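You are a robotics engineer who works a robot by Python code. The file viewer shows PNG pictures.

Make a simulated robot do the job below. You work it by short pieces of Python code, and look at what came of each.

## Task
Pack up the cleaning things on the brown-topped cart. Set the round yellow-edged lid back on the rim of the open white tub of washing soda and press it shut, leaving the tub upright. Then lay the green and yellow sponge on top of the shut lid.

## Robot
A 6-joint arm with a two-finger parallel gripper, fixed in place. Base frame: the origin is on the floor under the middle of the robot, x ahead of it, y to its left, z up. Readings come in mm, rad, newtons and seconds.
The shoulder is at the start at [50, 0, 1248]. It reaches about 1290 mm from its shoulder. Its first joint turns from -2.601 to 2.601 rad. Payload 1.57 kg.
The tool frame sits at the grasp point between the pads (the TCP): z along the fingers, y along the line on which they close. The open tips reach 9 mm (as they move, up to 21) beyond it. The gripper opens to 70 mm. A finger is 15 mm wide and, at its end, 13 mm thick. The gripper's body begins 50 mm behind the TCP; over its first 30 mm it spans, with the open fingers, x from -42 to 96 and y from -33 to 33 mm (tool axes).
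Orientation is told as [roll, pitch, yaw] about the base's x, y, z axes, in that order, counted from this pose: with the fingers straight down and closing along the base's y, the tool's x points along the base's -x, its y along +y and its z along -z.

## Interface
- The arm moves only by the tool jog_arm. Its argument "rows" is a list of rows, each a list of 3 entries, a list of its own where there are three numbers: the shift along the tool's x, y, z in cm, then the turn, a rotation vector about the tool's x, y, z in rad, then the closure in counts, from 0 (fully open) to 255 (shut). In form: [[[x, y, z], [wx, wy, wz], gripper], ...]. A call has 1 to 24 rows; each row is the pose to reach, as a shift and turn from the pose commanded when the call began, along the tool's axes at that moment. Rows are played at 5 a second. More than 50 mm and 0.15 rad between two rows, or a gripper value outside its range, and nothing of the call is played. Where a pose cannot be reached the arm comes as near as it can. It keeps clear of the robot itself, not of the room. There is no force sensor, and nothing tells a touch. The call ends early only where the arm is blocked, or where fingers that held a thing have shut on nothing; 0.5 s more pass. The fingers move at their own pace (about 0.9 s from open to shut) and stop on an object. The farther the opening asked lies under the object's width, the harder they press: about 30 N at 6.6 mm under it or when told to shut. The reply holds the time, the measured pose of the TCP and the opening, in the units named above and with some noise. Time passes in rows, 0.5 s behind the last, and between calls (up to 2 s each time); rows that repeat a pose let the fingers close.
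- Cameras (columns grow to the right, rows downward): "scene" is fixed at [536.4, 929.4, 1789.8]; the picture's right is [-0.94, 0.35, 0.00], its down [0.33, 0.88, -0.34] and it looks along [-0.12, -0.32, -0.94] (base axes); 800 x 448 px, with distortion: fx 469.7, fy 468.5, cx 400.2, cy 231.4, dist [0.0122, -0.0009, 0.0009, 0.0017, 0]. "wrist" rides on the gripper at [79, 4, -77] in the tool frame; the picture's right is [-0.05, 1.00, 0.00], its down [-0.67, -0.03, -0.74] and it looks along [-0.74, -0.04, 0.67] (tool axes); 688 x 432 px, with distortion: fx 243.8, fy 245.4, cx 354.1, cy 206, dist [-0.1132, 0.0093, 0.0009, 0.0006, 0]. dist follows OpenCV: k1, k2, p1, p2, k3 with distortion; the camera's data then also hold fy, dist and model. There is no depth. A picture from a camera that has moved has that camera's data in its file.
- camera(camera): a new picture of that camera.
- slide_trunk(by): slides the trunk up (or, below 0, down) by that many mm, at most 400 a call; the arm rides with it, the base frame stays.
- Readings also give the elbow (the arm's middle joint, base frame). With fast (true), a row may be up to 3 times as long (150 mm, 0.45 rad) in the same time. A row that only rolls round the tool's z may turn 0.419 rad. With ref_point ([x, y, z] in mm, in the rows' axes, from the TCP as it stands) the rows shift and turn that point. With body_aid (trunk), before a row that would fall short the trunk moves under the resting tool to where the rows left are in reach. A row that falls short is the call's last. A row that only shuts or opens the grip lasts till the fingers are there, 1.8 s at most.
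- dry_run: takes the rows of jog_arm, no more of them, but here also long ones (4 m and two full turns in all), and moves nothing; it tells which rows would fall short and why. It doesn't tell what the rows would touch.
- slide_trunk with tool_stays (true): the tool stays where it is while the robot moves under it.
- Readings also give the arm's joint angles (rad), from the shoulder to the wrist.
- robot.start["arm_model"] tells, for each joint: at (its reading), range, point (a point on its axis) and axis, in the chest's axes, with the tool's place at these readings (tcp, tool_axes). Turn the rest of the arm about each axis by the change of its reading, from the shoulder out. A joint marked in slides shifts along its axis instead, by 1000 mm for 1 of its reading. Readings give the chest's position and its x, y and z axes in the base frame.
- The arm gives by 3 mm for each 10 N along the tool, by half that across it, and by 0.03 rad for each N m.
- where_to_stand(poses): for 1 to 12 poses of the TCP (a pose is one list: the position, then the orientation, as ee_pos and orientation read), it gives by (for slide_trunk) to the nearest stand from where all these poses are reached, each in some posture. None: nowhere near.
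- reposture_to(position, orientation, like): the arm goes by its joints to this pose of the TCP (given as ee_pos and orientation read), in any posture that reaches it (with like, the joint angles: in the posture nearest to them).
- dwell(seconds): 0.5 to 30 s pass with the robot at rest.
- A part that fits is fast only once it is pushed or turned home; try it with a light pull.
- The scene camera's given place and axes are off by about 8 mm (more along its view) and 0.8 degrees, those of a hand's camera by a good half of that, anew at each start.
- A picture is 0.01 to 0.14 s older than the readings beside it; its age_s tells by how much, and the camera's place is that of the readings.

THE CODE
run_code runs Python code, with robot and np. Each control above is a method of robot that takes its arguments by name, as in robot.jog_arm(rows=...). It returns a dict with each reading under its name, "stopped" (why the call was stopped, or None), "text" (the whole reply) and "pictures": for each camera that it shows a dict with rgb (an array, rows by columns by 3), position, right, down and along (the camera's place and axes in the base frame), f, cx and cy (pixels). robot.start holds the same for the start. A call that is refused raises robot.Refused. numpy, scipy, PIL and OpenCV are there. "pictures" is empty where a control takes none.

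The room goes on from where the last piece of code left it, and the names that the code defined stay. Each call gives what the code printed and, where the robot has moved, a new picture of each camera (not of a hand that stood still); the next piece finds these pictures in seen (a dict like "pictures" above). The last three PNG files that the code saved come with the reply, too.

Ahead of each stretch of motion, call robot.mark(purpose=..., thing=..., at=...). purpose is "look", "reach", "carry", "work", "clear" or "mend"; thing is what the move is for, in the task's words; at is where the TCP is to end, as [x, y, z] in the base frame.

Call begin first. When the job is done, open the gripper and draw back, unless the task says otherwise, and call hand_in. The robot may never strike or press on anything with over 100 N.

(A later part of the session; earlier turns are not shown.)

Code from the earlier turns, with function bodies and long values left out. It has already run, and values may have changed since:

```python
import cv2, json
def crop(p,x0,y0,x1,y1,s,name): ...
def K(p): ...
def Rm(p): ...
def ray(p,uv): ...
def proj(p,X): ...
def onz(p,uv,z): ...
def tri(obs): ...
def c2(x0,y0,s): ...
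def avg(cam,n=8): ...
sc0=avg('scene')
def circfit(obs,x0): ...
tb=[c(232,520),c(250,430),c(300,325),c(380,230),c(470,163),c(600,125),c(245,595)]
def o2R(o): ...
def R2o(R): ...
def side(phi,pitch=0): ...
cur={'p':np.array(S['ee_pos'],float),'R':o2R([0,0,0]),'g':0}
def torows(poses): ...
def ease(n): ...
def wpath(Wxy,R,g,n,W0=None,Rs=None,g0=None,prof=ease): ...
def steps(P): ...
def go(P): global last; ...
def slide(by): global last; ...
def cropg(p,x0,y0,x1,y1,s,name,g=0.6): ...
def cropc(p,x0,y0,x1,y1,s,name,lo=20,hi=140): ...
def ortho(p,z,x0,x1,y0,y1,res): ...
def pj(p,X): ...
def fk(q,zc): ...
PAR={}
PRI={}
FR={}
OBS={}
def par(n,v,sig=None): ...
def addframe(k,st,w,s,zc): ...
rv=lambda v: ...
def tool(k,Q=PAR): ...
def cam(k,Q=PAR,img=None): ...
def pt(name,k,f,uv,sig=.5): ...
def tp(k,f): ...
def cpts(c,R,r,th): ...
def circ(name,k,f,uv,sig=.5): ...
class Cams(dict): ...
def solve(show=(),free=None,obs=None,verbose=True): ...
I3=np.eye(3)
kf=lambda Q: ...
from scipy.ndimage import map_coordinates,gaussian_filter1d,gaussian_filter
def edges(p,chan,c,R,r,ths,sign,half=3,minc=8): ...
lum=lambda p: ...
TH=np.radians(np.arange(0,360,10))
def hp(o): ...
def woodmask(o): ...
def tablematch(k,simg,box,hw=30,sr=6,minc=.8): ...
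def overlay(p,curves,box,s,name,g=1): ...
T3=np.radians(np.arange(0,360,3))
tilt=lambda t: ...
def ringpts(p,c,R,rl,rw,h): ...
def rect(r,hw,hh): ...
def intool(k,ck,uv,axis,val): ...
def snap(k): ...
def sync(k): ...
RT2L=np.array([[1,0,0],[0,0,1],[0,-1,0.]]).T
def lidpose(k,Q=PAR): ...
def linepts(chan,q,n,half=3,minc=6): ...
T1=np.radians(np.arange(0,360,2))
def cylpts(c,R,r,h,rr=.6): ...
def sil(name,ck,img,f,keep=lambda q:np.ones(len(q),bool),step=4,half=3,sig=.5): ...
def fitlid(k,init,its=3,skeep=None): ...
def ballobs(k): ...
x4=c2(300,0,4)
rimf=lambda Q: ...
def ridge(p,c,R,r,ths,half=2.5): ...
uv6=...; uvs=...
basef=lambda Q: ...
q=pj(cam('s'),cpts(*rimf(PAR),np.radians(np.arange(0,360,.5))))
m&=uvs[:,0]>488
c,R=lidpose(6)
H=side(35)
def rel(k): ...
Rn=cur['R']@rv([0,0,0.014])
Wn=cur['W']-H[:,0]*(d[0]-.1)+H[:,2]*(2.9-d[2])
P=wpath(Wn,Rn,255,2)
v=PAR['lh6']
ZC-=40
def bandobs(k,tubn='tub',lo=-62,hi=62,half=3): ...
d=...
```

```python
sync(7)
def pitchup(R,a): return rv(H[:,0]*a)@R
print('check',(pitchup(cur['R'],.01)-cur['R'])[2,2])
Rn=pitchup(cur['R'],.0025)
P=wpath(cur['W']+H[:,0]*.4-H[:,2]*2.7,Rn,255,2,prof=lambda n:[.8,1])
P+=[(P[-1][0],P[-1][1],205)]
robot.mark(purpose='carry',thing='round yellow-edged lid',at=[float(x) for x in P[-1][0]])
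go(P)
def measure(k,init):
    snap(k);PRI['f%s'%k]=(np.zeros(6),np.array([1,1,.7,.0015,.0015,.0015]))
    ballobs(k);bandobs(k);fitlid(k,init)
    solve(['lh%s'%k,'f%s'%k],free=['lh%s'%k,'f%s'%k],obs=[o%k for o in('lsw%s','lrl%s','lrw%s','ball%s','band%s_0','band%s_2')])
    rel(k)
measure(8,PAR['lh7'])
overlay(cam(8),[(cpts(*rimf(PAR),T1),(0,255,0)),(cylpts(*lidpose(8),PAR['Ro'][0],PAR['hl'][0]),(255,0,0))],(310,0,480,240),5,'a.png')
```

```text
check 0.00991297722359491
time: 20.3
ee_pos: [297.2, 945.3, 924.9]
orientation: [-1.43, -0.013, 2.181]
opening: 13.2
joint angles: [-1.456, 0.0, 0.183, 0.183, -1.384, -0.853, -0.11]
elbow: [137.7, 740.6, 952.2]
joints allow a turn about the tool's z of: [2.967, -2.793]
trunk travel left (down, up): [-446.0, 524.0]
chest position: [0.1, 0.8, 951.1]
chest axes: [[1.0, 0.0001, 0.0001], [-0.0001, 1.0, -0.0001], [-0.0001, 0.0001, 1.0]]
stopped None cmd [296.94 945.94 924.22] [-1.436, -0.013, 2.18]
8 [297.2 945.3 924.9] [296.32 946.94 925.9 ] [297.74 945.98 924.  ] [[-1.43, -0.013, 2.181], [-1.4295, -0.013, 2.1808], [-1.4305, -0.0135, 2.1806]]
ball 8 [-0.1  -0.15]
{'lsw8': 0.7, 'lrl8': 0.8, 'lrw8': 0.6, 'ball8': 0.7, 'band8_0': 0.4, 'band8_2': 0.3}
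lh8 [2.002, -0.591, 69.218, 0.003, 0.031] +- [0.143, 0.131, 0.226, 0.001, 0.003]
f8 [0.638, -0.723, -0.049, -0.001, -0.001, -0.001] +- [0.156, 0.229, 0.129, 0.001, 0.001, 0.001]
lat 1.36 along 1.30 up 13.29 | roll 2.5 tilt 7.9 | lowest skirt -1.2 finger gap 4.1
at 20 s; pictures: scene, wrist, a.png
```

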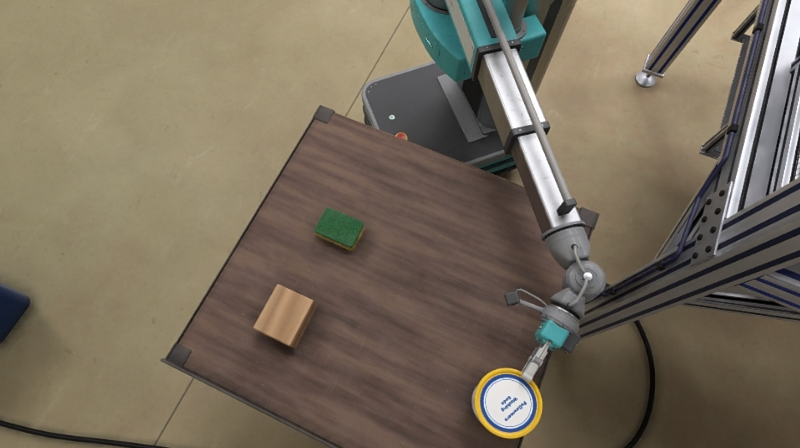

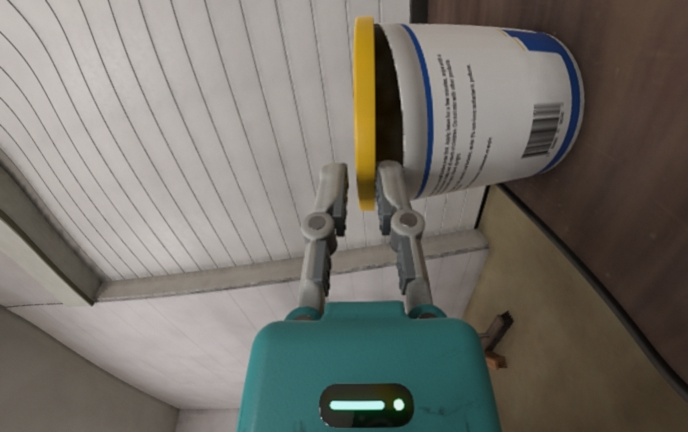

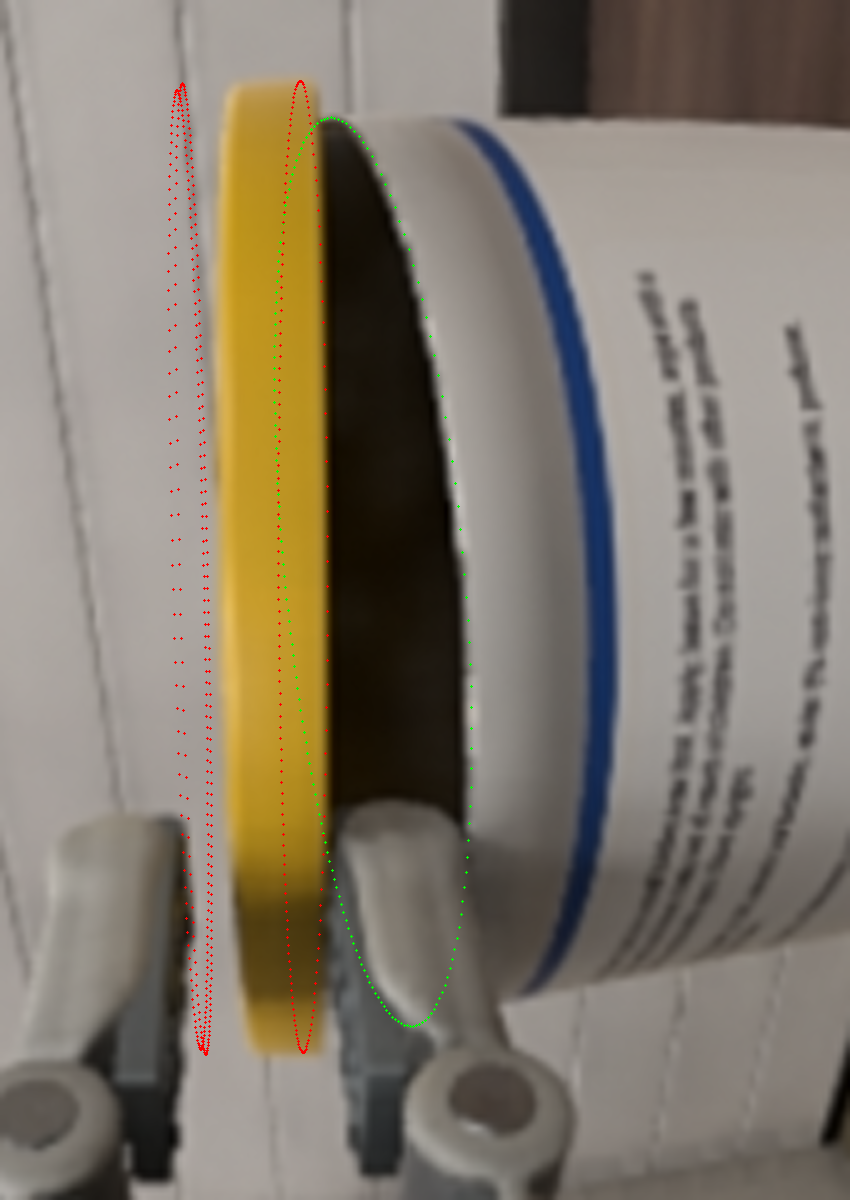

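```python
PAR['hl'][:]=8.85
def yel(p):
    im=p['rgbf'];return (im[...,0]+im[...,1]-2*im[...,2])/(im.sum(2)+60)
def ysil(name,ck,img,f,keep,step=3,half=10):
    p=cam(ck,img=img);y=np.clip(yel(p),.08,.45)*400;p2=dict(p);old=FR[ck]['w']['rgbf']
    FR[ck]['w']['rgbf']=np.repeat(y[...,None],3,2)
    try: return sil(name,ck,img,f,keep,step,half)
    finally: FR[ck]['w']['rgbf']=old
def fitlid(k,init,its=3,keep=lambda q:(q[:,1]<158)|(q[:,1]>q[:,1].max()-1),ths=np.radians([a for a in range(0,360,10) if abs(a-270)>25]),scene=True):
    par('lh%s'%k,init);f=lambda Q:cylpts(*lidpose(k,Q),Q['Ro'][0],Q['hl'][0])
    def lab(Q,r):
        c,R=lidpose(k,Q);return c+R[:,2]*Q['hlab'][0],R,Q[r][0]
    for it in range(its+1):
        if it<2: ysil('lsw%s'%k,k,None,f,keep,half=10 if it==0 else 5)
        else: sil('lsw%s'%k,k,None,f,keep,step=3,half=2)
        p=cam('s',img=FR[k]['s'])
        for r,sg in(('rl',1),('rw',-1)):
            circ('l%s%s'%(r,k),'s',lambda Q,r=r:lab(Q,r),edges(p,lum(p),*lab(PAR,r),ths,sg,2.2 if it==0 else 1.6))
        solve([],free=['lh%s'%k],obs=['lsw%s'%k,'lrl%s'%k,'lrw%s'%k],verbose=False)
k=8;fitlid(8,PAR['lh7']+[0,3,0,-.02,0])
solve(['lh%s'%k,'f%s'%k],free=['lh%s'%k,'f%s'%k],obs=[o%k for o in('lsw%s','lrl%s','lrw%s','ball%s','band%s_0','band%s_2')]);rel(8)
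overlay(cam(8),[(cpts(*rimf(PAR),T1),(0,255,0)),(cylpts(*lidpose(8),PAR['Ro'][0],PAR['hl'][0]),(255,0,0))],(310,0,480,240),5,'a.png')
```

```text
{'lsw8': 0.8, 'lrl8': 0.2, 'lrw8': 0.2, 'ball8': 0.7, 'band8_0': 0.3, 'band8_2': 0.3}
lh8 [1.434, 5.317, 69.305, -0.054, -0.011] +- [0.102, 0.337, 0.203, 0.004, 0.005]
f8 [0.642, -0.55, -0.108, -0.0, -0.0, -0.001] +- [0.15, 0.209, 0.121, 0.001, 0.001, 0.001]
lat 0.56 along 0.66 up 7.38 | roll 0.1 tilt 11.2 | lowest skirt -7.9 finger gap 4.0
at 20 s; pictures: a.png
```

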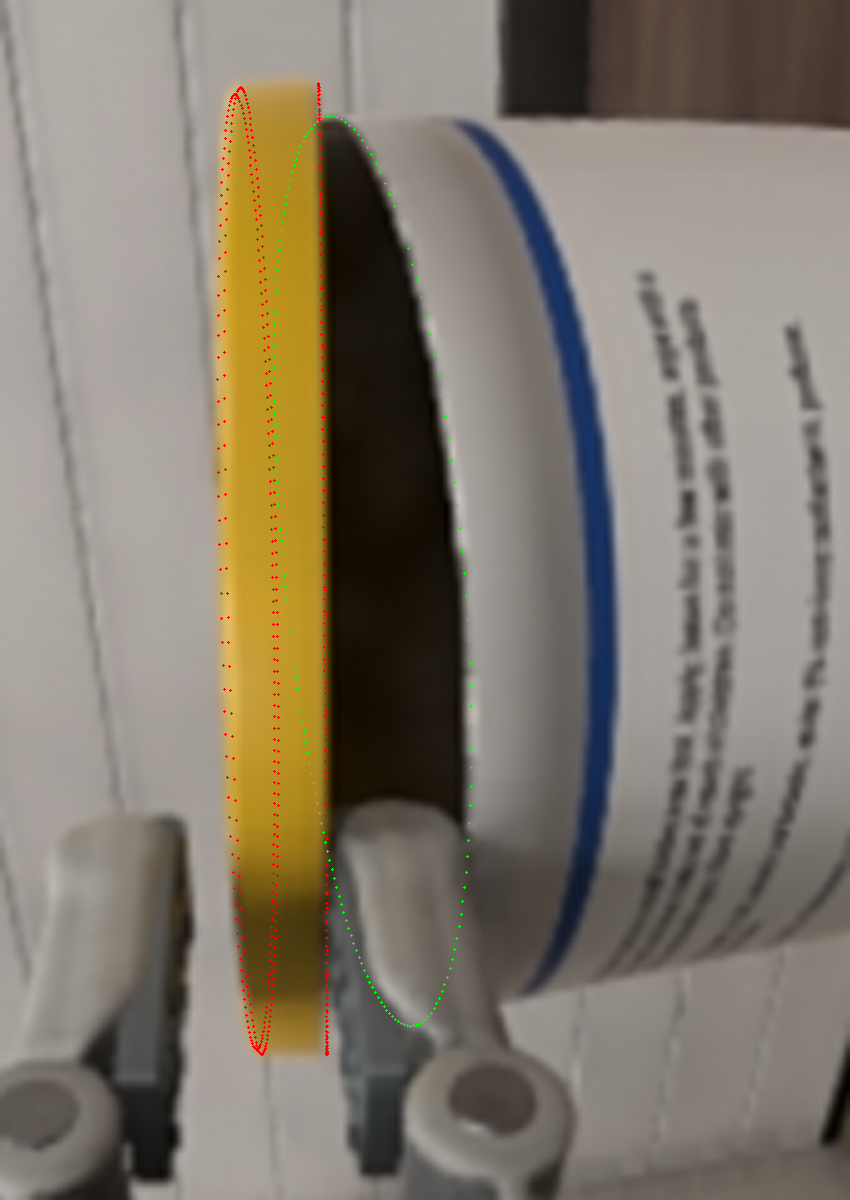

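```python
sync(8)
P=wpath(cur['W']-H[:,0]*1.0-H[:,2]*26,pitchup(cur['R'],.004),205,6,prof=lambda n:[.08,.2,.38,.62,.86,1])
robot.mark(purpose='clear',thing='round yellow-edged lid',at=[float(x) for x in P[-1][0]])
go(P)
snap(9)
cropg(FR[9]['w'],300,0,600,240,4,'a.png',.9)
cropg(FR[9]['s'],455,340,575,448,9,'b.png',.9)
```

```text
time: 22.4
ee_pos: [275.2, 932.5, 925.7]
orientation: [-1.436, -0.019, 2.179]
opening: 13.2
joint angles: [-1.48, 0.0, 0.175, 0.175, -1.396, -0.876, -0.096]
elbow: [117.4, 725.9, 948.5]
joints allow a turn about the tool's z of: [2.967, -2.793]
trunk travel left (down, up): [-446.0, 524.0]
chest position: [-0.0, 0.8, 951.1]
chest axes: [[1.0, 0.0, 0.0001], [0.0, 1.0, -0.0001], [-0.0001, 0.0001, 1.0]]
stopped None cmd [276.1  931.47 925.33] [-1.434, -0.013, 2.18]
9 [275.2 932.5 925.7] [275.29 934.96 925.49] [276.24 932.2  925.17] [[-1.436, -0.019, 2.179], [-1.4368, -0.0185, 2.1792], [-1.4369, -0.0164, 2.1802]]
at 22 s; pictures: scene, wrist, a.png, b.png
```

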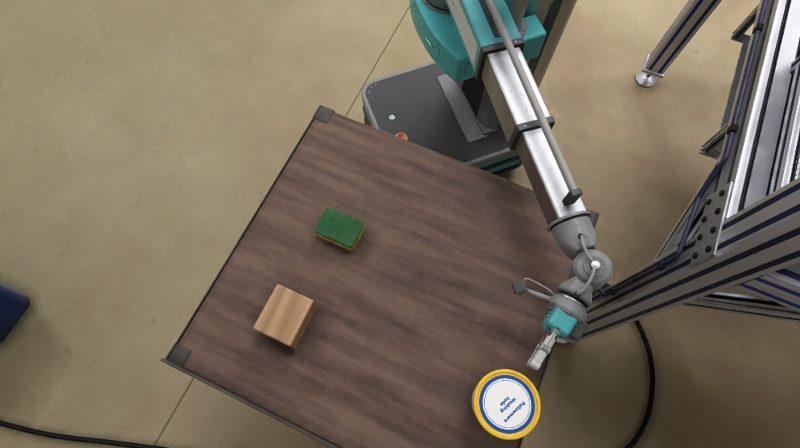

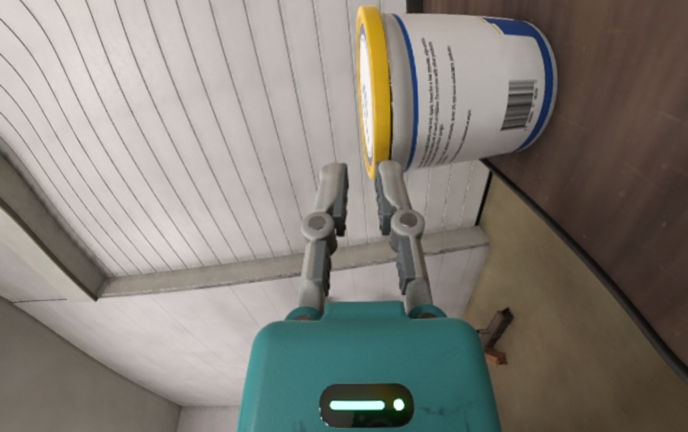

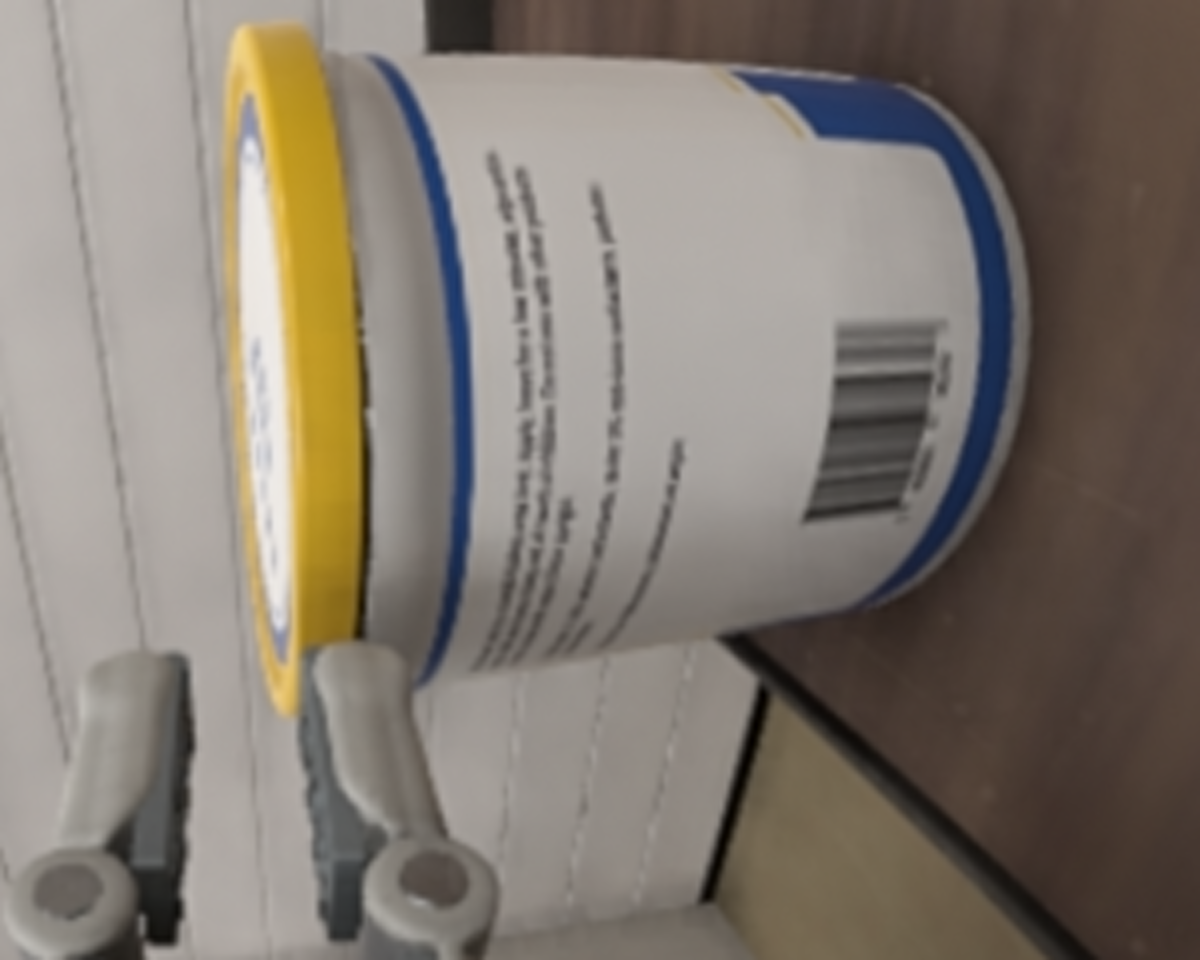

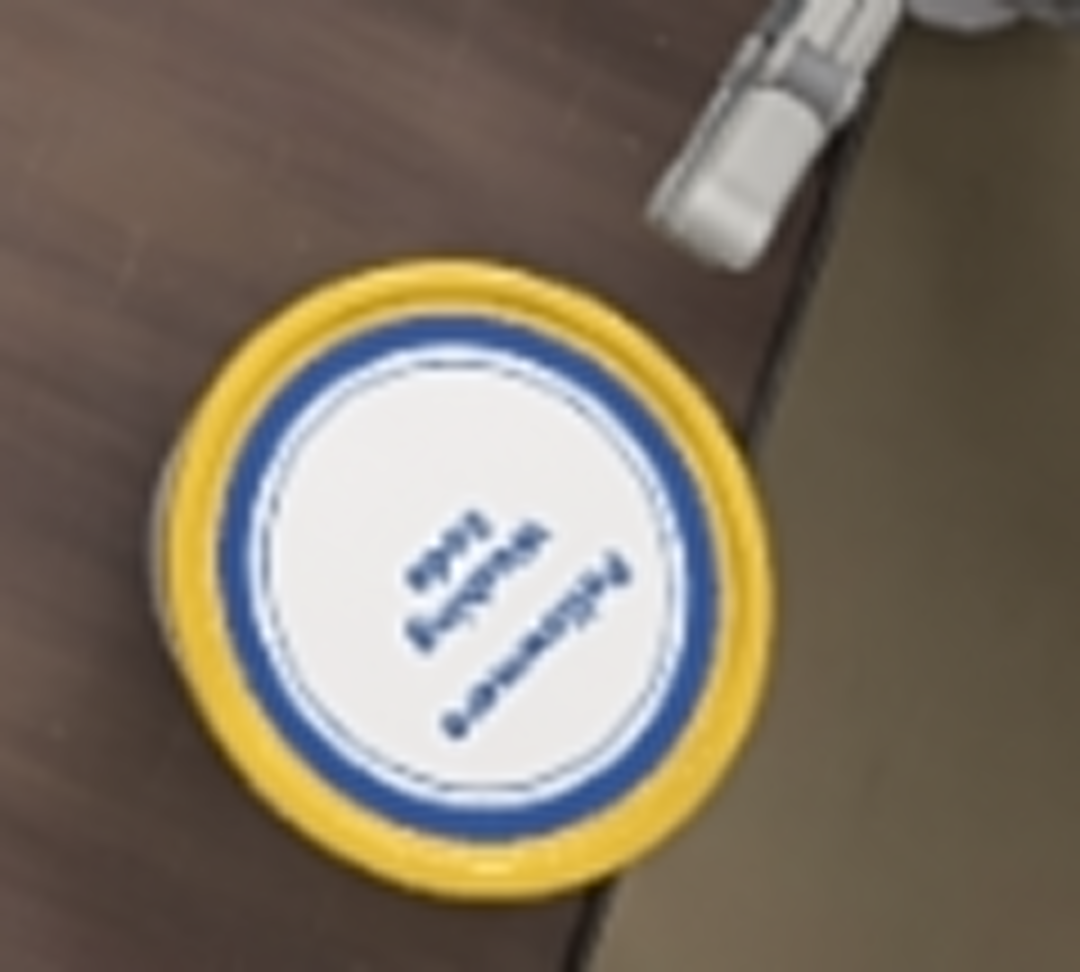

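```python
def init_from_world(k,c,n):
    t,R=tool(k);nl=(R@RT2L).T@n;ax=np.cross([0,0,1],nl);an=np.arctan2(np.linalg.norm(ax),nl[2]);ax=ax/np.linalg.norm(ax)*an
    return np.r_[R.T@(c-t),ax[:2]]
k=9;PRI['f9']=(np.zeros(6),np.array([1,1,.7,.0015,.0015,.0015]))
ballobs(9);bandobs(9,lo=-50)
solve([],free=['f9'],obs=['ball9','band9_0','band9_2'])
fitlid(9,init_from_world(9,PAR['tub']+H[:,2]*2+[0,0,1],np.array([0,0,1])+H[:,2]*.07),keep=lambda q:(q[:,1]<158)|(q[:,0]<372),ths=TH)
solve(['lh%s'%k,'f%s'%k],free=['lh%s'%k,'f%s'%k],obs=[o%k for o in('lsw%s','lrl%s','lrw%s','ball%s','band%s_0','band%s_2')]);rel(9)
overlay(cam(9),[(cpts(*rimf(PAR),T1),(0,255,0)),(cpts(*basef(PAR),T1),(0,255,0)),(cylpts(*lidpose(9),PAR['Ro'][0],PAR['hl'][0]),(255,0,0))],(330,0,580,200),6,'a.png')
overlay(cam('s',img=FR[9]['s']),[(cpts(*rimf(PAR),T1),(0,160,0)),(cpts(*basef(PAR),T1),(0,255,0)),(cylpts(*lidpose(9),PAR['Ro'][0],PAR['hl'][0])[180:],(255,0,0))],(460,355,560,448),11,'b.png')
```

```text
ball 9 [-0.3  -0.64]
{'ball9': 0.3, 'band9_0': 0.3, 'band9_2': 0.3}
{'lsw9': 1.6, 'lrl9': 0.8, 'lrw9': 0.7, 'ball9': 0.4, 'band9_0': 0.3, 'band9_2': 0.4}
lh9 [2.96, 13.461, 97.859, -0.007, -0.071] +- [0.157, 0.059, 0.443, 0.001, 0.002]
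f9 [0.118, -0.794, 0.249, 0.001, 0.001, 0.0] +- [0.292, 0.336, 0.174, 0.002, 0.001, 0.001]
lat 0.12 along 2.27 up -3.06 | roll -2.9 tilt 8.1 | lowest skirt -15.9 finger gap 5.1
at 22 s; pictures: a.png, b.png
```

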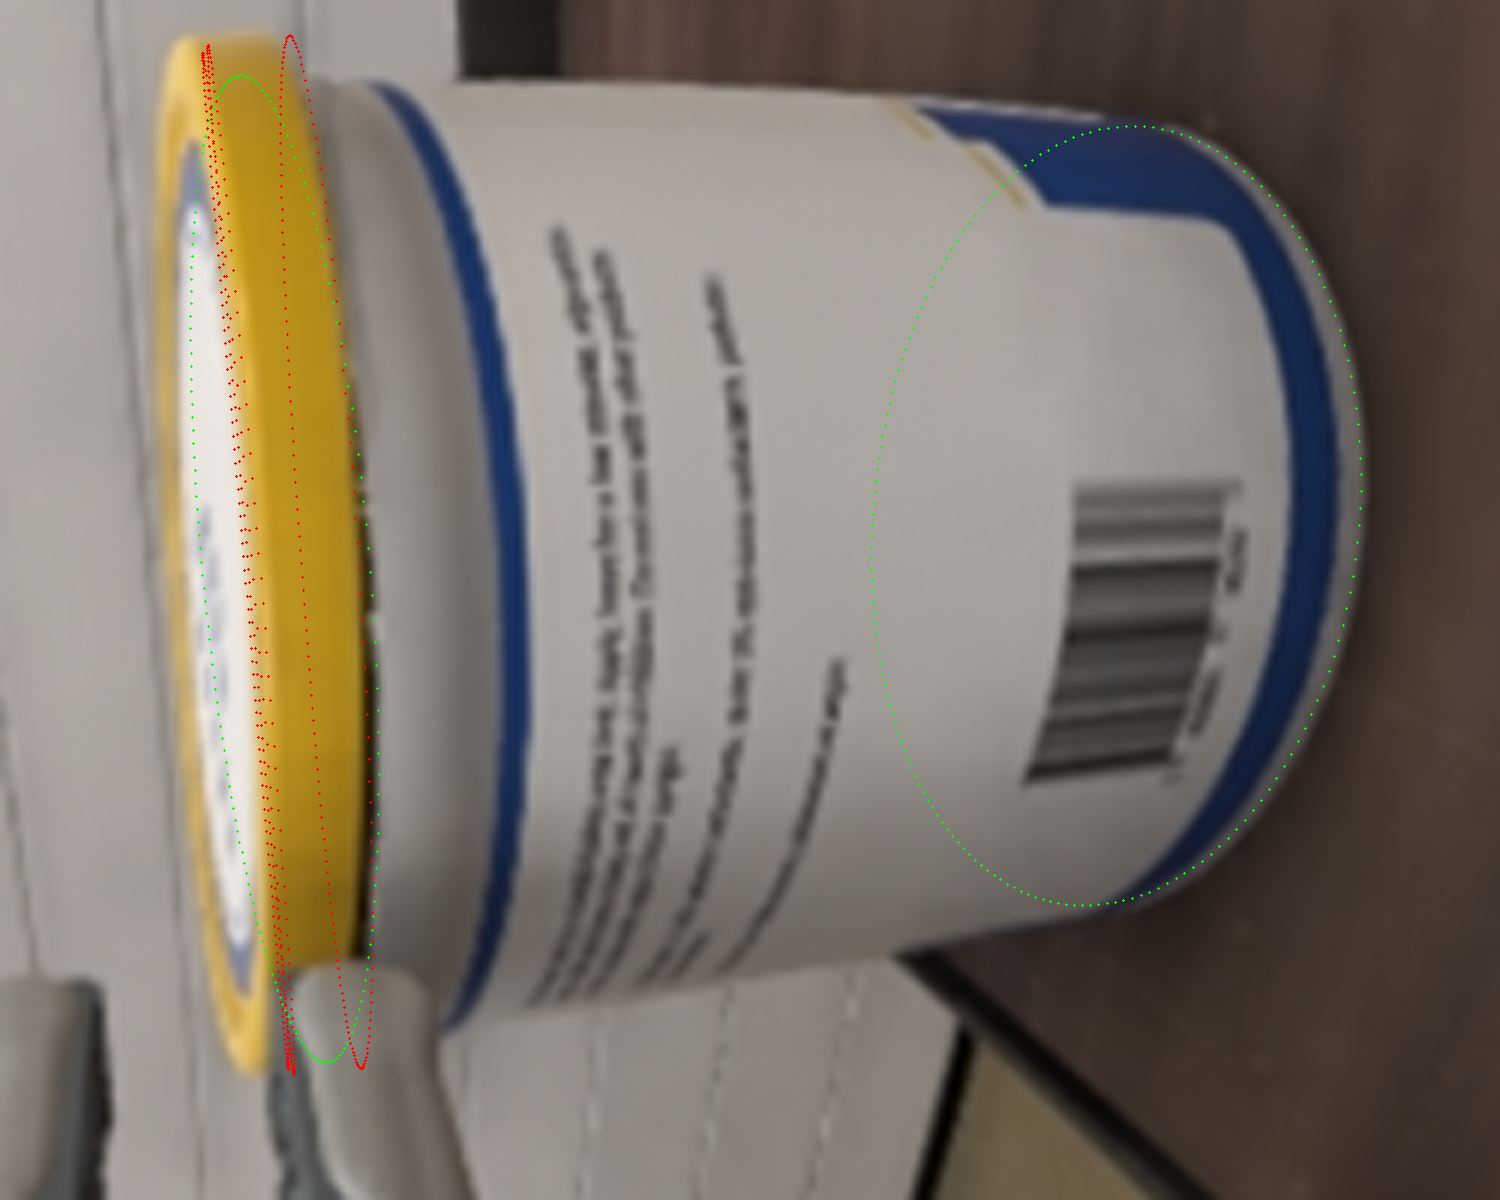

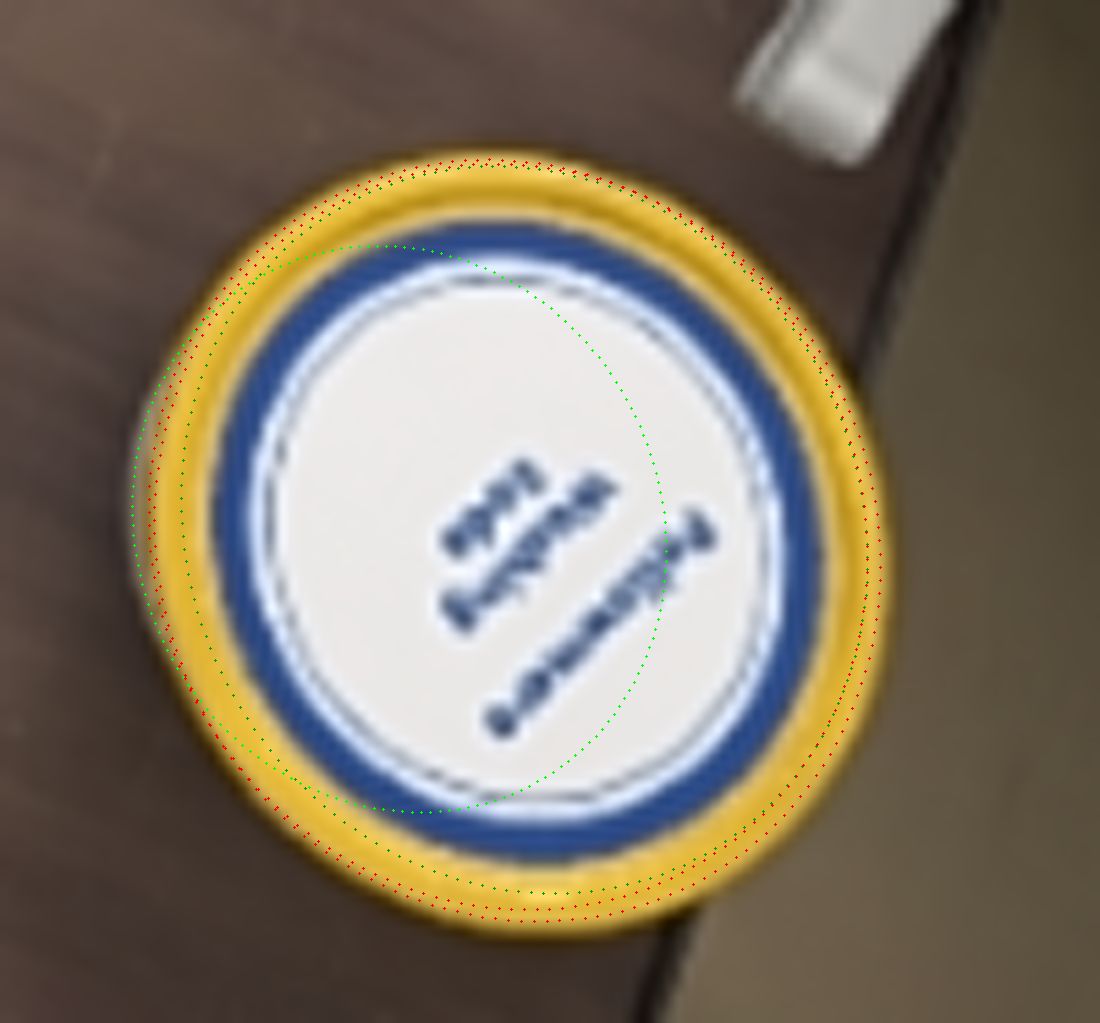

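```python
def ysil(name,ck,img,f,keep,step=3,half=10):
    p=cam(ck,img=img);q=pj(p,f(PAR));roi=np.zeros(p['rgb'].shape[:2],np.uint8);cv2.fillConvexPoly(roi,cv2.convexHull(q.astype(np.int32)),1);roi=cv2.dilate(roi,np.ones((21,21)))
    m=((yel(p)>.27)&(roi>0)).astype(np.uint8);n,lb,stt,_=cv2.connectedComponentsWithStats(m);i=1+np.argmax(stt[1:,4])
    y=np.zeros(m.shape,np.uint8);cv2.fillConvexPoly(y,cv2.convexHull(np.argwhere(lb==i)[:,::-1].astype(np.int32)),200);y=gaussian_filter(y.astype(float),1)
    old=FR[ck]['w']['rgbf'];FR[ck]['w']['rgbf']=np.repeat(y[...,None],3,2)
    try: return sil(name,ck,img,f,keep,step,half)
    finally: FR[ck]['w']['rgbf']=old
k=9
fitlid(9,init_from_world(9,PAR['tub']+H[:,2]*2+[0,0,1],np.array([0,0,1])+H[:,2]*.07),keep=lambda q:(q[:,1]<158)|(q[:,0]<374),ths=TH)
solve(['lh%s'%k,'f%s'%k],free=['lh%s'%k,'f%s'%k],obs=[o%k for o in('lsw%s','lrl%s','lrw%s','ball%s','band%s_0','band%s_2')]);rel(9)
overlay(cam(9),[(cpts(*rimf(PAR),T1),(0,255,0)),(cylpts(*lidpose(9),PAR['Ro'][0],PAR['hl'][0]),(255,0,0))],(330,0,450,200),6,'a.png')
cropg(FR[9]['w'],345,0,430,60,12,'b.png',.9)
cropg(FR[9]['w'],345,110,430,190,12,'c.png',.7)
```

```text
{'lsw9': 1.4, 'lrl9': 0.3, 'lrw9': 0.3, 'ball9': 1.5, 'band9_0': 0.5, 'band9_2': 0.4}
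lh9 [3.039, 7.675, 96.944, 0.09, -0.005] +- [0.125, 0.047, 0.423, 0.001, 0.001]
f9 [0.908, -0.566, -0.014, -0.001, -0.001, -0.0] +- [0.286, 0.341, 0.179, 0.002, 0.002, 0.001]
lat 0.68 along 2.92 up 2.58 | roll 0.6 tilt 2.5 | lowest skirt -4.4 finger gap 4.8
at 22 s; pictures: a.png, b.png, c.png
```

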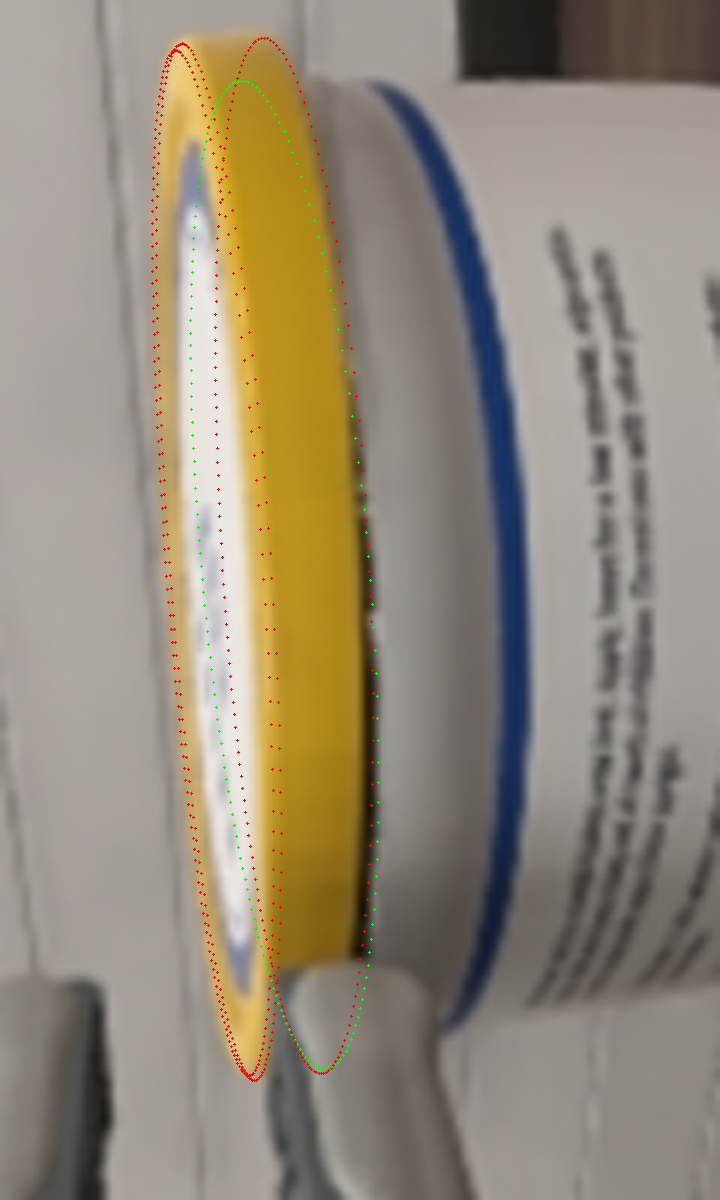

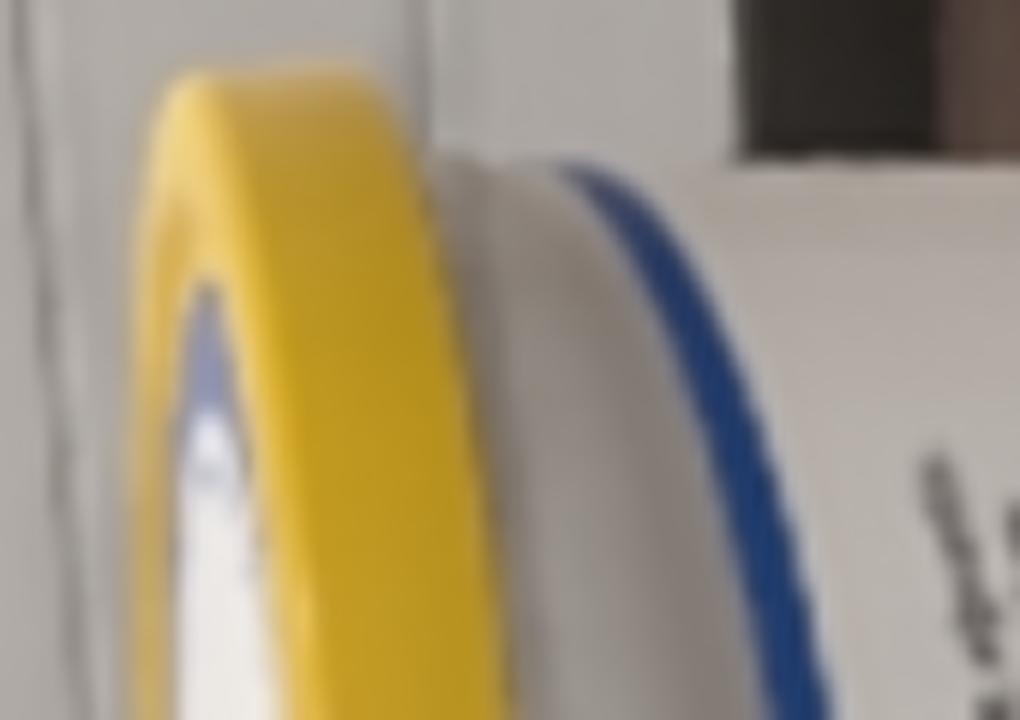

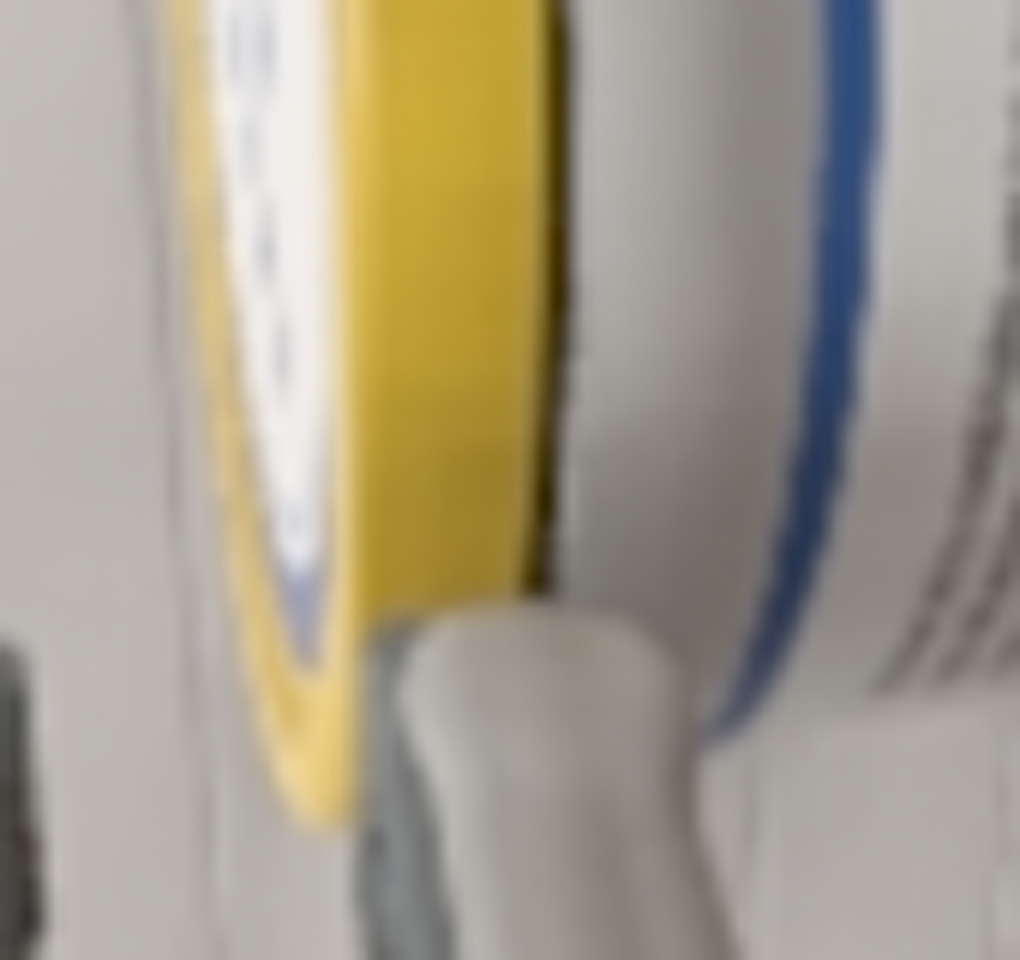

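```python
c9,R9=lidpose(9)
RV=side(35,90)
N0=c9+H[:,2]*(57.7+13+5)
robot.mark(purpose='reach',thing='round yellow-edged lid',at=[float(N0[0]),float(N0[1]),911.])
slide(182);ZC+=182
snap(10);sync(10)
P=wpath(N0,RV,255,16);print(steps(P))
for p,R,g in P:
    tip=p+21*R[:,2];print(np.round([np.hypot(*(tip-PAR['tub'])[:2]),tip[2]]),end=' ')
d=robot.dry_run(rows=torows(P))['text'];print(d)
if 'would fall short' not in d:
    go(P);snap(11)
    cropg(FR[11]['w'],280,0,640,300,4,'a.png',.9)
```

```text
time: 25.1
ee_pos: [275.6, 933.2, 1107.1]
orientation: [-1.438, -0.013, 2.181]
opening: 13.2
joint angles: [-1.48, 0.0, 0.175, 0.175, -1.398, -0.876, -0.098]
elbow: [113.5, 729.1, 1130.5]
trunk travel left (down, up): [-628.0, 342.0]
chest position: [0.2, 0.3, 1132.4]
chest axes: [[1.0, 0.0, 0.0001], [0.0, 1.0, 0.0], [-0.0001, 0.0, 1.0]]
stopped None cmd [ 276.1   931.47 1107.33]
10 [ 275.6  933.2 1107.1] [ 274.98  933.67 1108.04] [ 276.29  932.19 1107.45] [[-1.438, -0.013, 2.181], [-1.438, -0.0139, 2.1803], [-1.4384, -0.0132, 2.1805]]
(np.float64(27.027491692319096), 0.13412760663421686)
[  68. 1101.] [  59. 1092.] [  44. 1078.] [  28. 1060.] [  10. 1039.] [   8. 1017.] [ 24. 996.] [ 37. 976.] [ 48. 959.] [ 57. 946.] [ 64. 936.] [ 69. 930.] [ 73. 927.] [ 76. 925.] [ 78. 925.] [ 79. 925.] every row is in reach
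time: 28.6
ee_pos: [418.0, 1028.5, 945.9]
orientation: [-0.003, -0.002, 2.184]
opening: 0.0
joint angles: [-1.227, 0.0, 0.305, 0.305, 0.002, -1.567, -0.956]
elbow: [381.4, 933.2, 1130.0]
joints allow a turn about the tool's z of: [3.84, -1.92]
trunk travel left (down, up): [-628.0, 342.0]
chest position: [-0.4, 0.8, 1133.6]
chest axes: [[1.0, 0.0, 0.0001], [0.0, 1.0, -0.0001], [-0.0001, 0.0001, 1.0]]
stopped None cmd [ 418.2  1027.93  946.03] [-0.0, 0.0, 2.182]
11 [ 418.  1028.5  945.9] [ 416.32 1027.67  946.47] [ 417.22 1026.73  945.96] [[-0.003, -0.002, 2.184], [-0.0014, -0.0041, 2.1826], [-0.0021, -0.0038, 2.1831]]
at 29 s; pictures: scene, wrist, a.png
```

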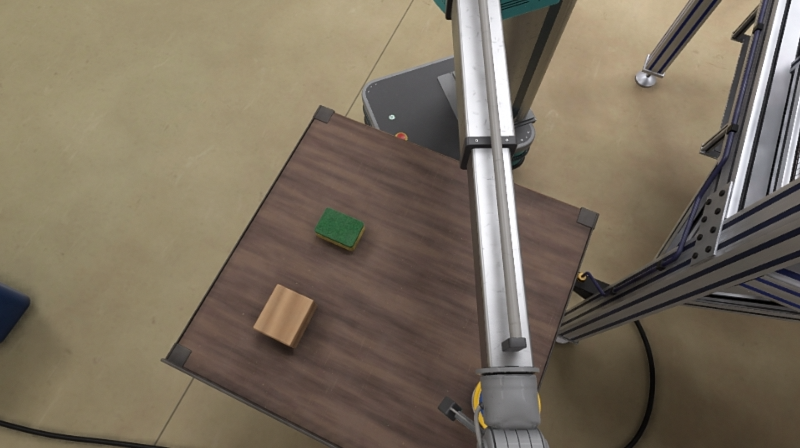

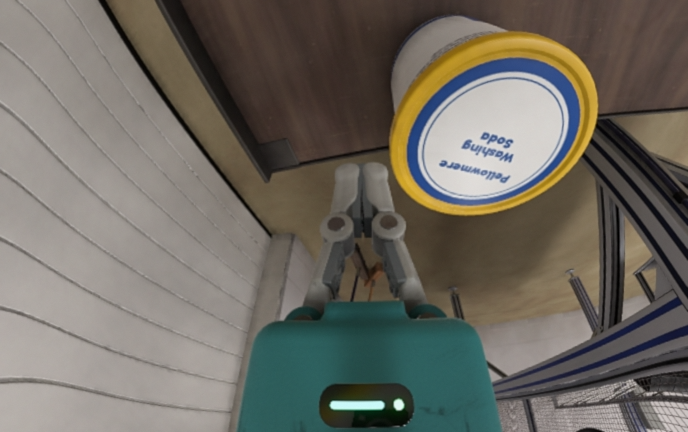

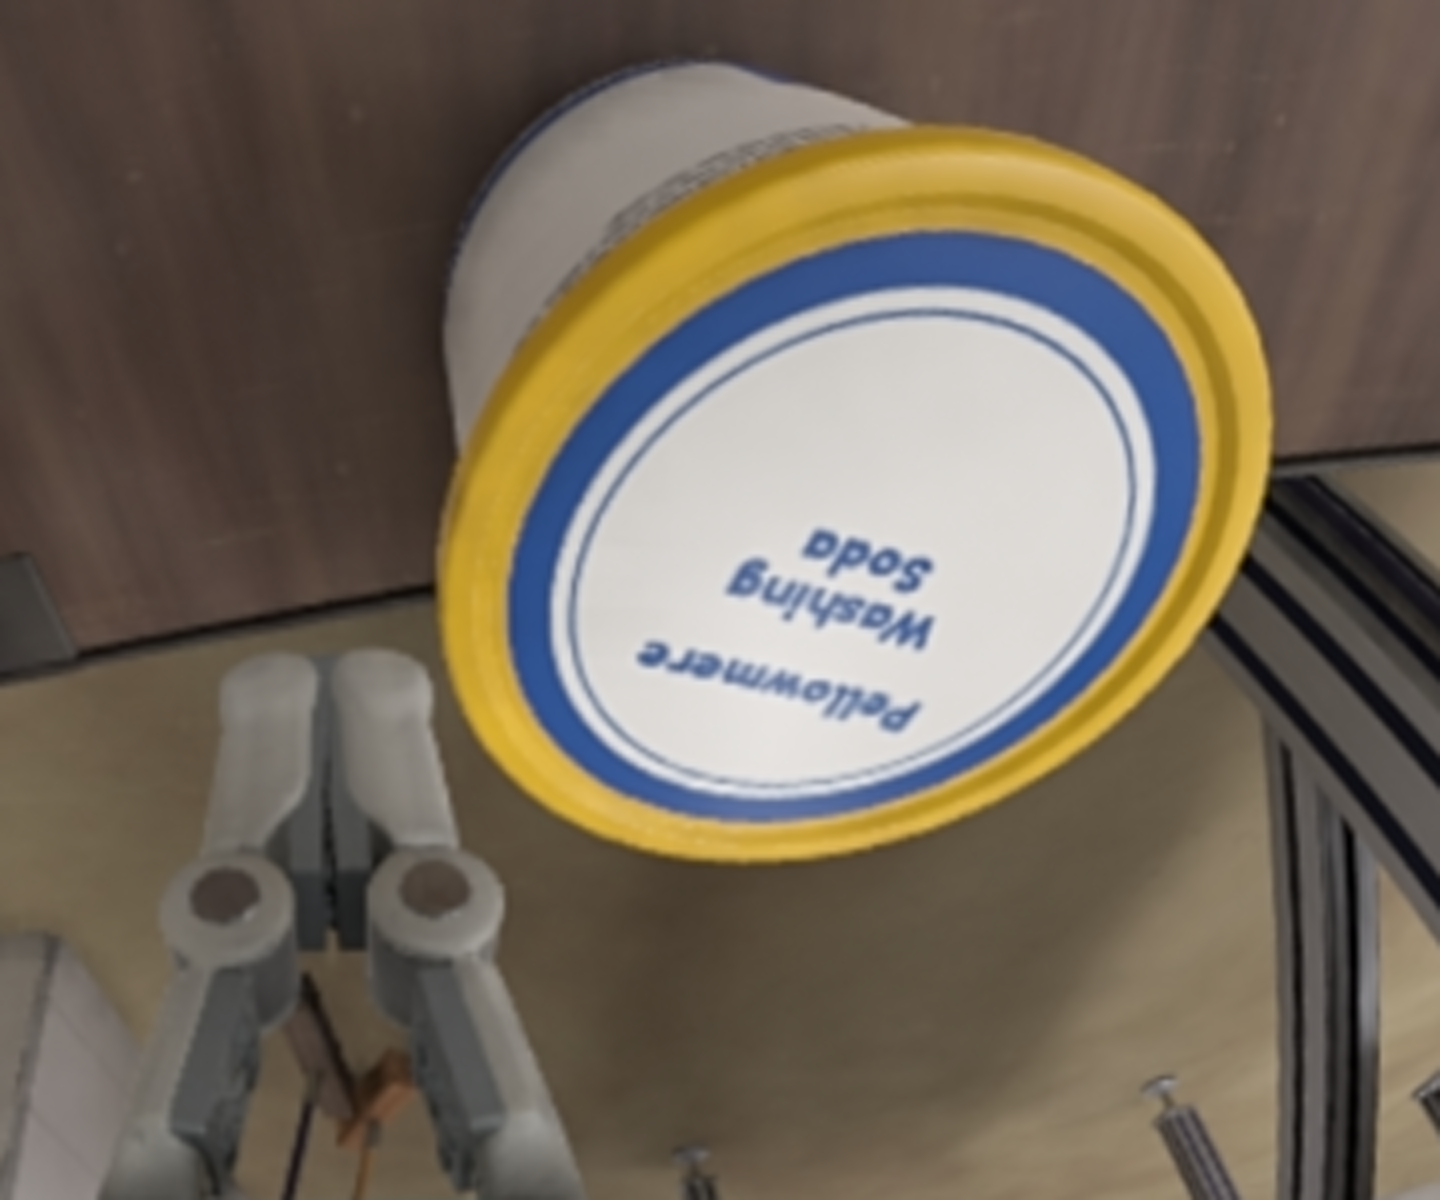

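```python
def Lw(n,Q=PAR): return Q[n][:3],tilt(Q[n][3:])
def labw(n,r):
    def f(Q):
        c,R=Lw(n,Q);return c+R[:,2]*Q['hlab'][0],R,Q[r][0]
    return f
def gripmask(q): return (abs(q[:,0]-361)<32+.12*(q[:,1]-160)+FRO)&(q[:,1]>156)|(q[:,1]>295)
FRO=0
def lidobs_w(n,k,half=3,dosil=True):
    p=cam(k);names=[]
    for r,sg in(('rl',1),('rw',-1)):
        e=edges(p,lum(p),*labw(n,r)(PAR),np.radians(np.arange(0,360,6)),sg,half if r=='rl' else min(half,3));e=e[~gripmask(e)]
        circ('W%s%s'%(r,k),k,labw(n,r),e);names.append('W%s%s'%(r,k))
    if dosil:
        sil('Wsil%s'%k,k,None,lambda Q:cylpts(*Lw(n,Q),Q['Ro'][0],Q['hl'][0]),lambda q:~gripmask(q),step=10,half=half,sig=1.);names.append('Wsil%s'%k)
    return names
def relw(n,k,tubn='tub'):
    c,R=Lw(n);d=H.T@(c-PAR[tubn]);nn=H.T@R[:,2];t,Rt=tool(k)
    print('lat %.2f along %.2f up %.2f | roll %.2f tilt %.2f'%(d[0],d[2],-d[1],np.degrees(nn[0]),np.degrees(nn[2])),'in tool',Rt.T@(c-t),'tcp',t)
par('LA',np.r_[c9,-.04,.05])
for it,h in enumerate((6,3,2)):
    nm=lidobs_w('LA',11,h);solve([],free=['LA'],obs=nm[:1] if it==0 else nm,verbose=False)
relw('LA',11)
for o in('lsw9','lrl9','lrw9'): OBS.pop(o)
PAR.pop('lh9')
p=cam('s',img=FR[9]['s'])
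for r,sg in(('rl',1),('rw',-1)): circ('S%s9'%r,'s',labw('LA',r),edges(p,lum(p),*labw('LA',r)(PAR),TH,sg,1.8))
y6=c2(330,0,6)
circ('bot9',9,lambda Q:(Lw('LA',Q)[0]-Lw('LA',Q)[1][:,2]*Q['hl'][0]/2,Lw('LA',Q)[1],Q['Ro'][0]),[y6(*u) for u in [(265,32),(310,100),(335,250),(352,400),(362,600),(363,750),(356,900)]],.4)
circ('top9',9,lambda Q:(Lw('LA',Q)[0]+Lw('LA',Q)[1][:,2]*Q['hl'][0]/2,Lw('LA',Q)[1],Q['Ro'][0]-.5),[y6(*u) for u in [(188,36),(157,150),(156,400),(172,700),(205,980),(250,1077)]],.5)
PRI['f11']=(np.zeros(6),np.array([1,1,.7,.0015,.0015,.0015]))
tablematch(11,sc0,(250,650,750,1200),hw=22)
solve(['sc','wc','LA','tub','rt','Ro','hl','hlab','rl','f9','f11'],verbose=False)
C=Cams(PAR);print({o:round(float(np.sqrt(np.mean(OBS[o](PAR,C)**2))),1) for o in OBS if o.endswith('9') or o.endswith('11')})
relw('LA',11);rel(8)
z4=c2(280,0,4);print(intool(11,11,[z4(375,648),z4(415,658),z4(433,690),z4(432,730),z4(458,848),z4(220,695)],0,6))
overlay(cam(11),[(cpts(*basef(PAR),T1),(0,255,0)),(cpts(*labw('LA','rl')(PAR),T1),(255,0,0)),(cylpts(*Lw('LA'),PAR['Ro'][0],PAR['hl'][0]),(255,0,0))],(320,0,620,240),4,'a.png')
```

```text
lat 1.10 along 2.90 up 2.08 | roll 0.73 tilt 3.38 in tool [ 0.59 74.68 41.61] tcp [ 417.19 1027.41  946.07]
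11 0 nan nan
sc [3.3881, -8.1451, 3.6566, 0.0093, -0.0016, 0.0012] +- [1.021, 1.2, 1.038, 0.001, 0.001, 0.001]
wc [1.8632, -3.1893, 1.769, -0.0018, 0.0002, -0.001] +- [0.369, 0.141, 0.349, 0.001, 0.001, 0.001]
LA [356.245, 984.444, 904.967, -0.018, 0.057] +- [0.383, 0.444, 0.359, 0.002, 0.002]
tub [353.265, 983.419, 902.238] +- [0.375, 0.467, 0.346]
rt [54.97] +- [0.152]
Ro [57.836] +- [0.116]
hl [8.946] +- [0.031]
hlab [3.167] +- [0.159]
rl [48.336] +- [0.083]
f9 [0.325, -0.568, 0.097, -0.002, -0.0, 0.001] +- [0.457, 0.505, 0.35, 0.002, 0.001, 0.001]
f11 [-0.203, 0.426, -0.066, 0.002, 0.0, -0.0] +- [0.406, 0.477, 0.419, 0.002, 0.001, 0.001]
{'ball9': 1.0, 'Wrl11': 0.3, 'Wrw11': 0.3, 'Wsil11': 0.4, 'Srl9': 0.2, 'Srw9': 0.2, 'bot9': 0.8, 'top9': 2.1}
lat 0.87 along 3.03 up 2.73 | roll 1.06 tilt 3.27 in tool [ 0.8  74.76 40.83] tcp [ 416.99 1027.83  946.01]
lat 0.45 along 0.82 up 7.42 | roll 0.1 tilt 11.1 | lowest skirt -7.9 finger gap 4.1
[[  6.     6.34  20.8 ]
 [  6.    11.09  18.57]
 [  6.    12.71  12.53]
 [  6.    11.96   5.7 ]
 [  6.    12.98 -11.7 ]
 [  6.   -12.44  13.11]]
at 29 s; pictures: a.png
```

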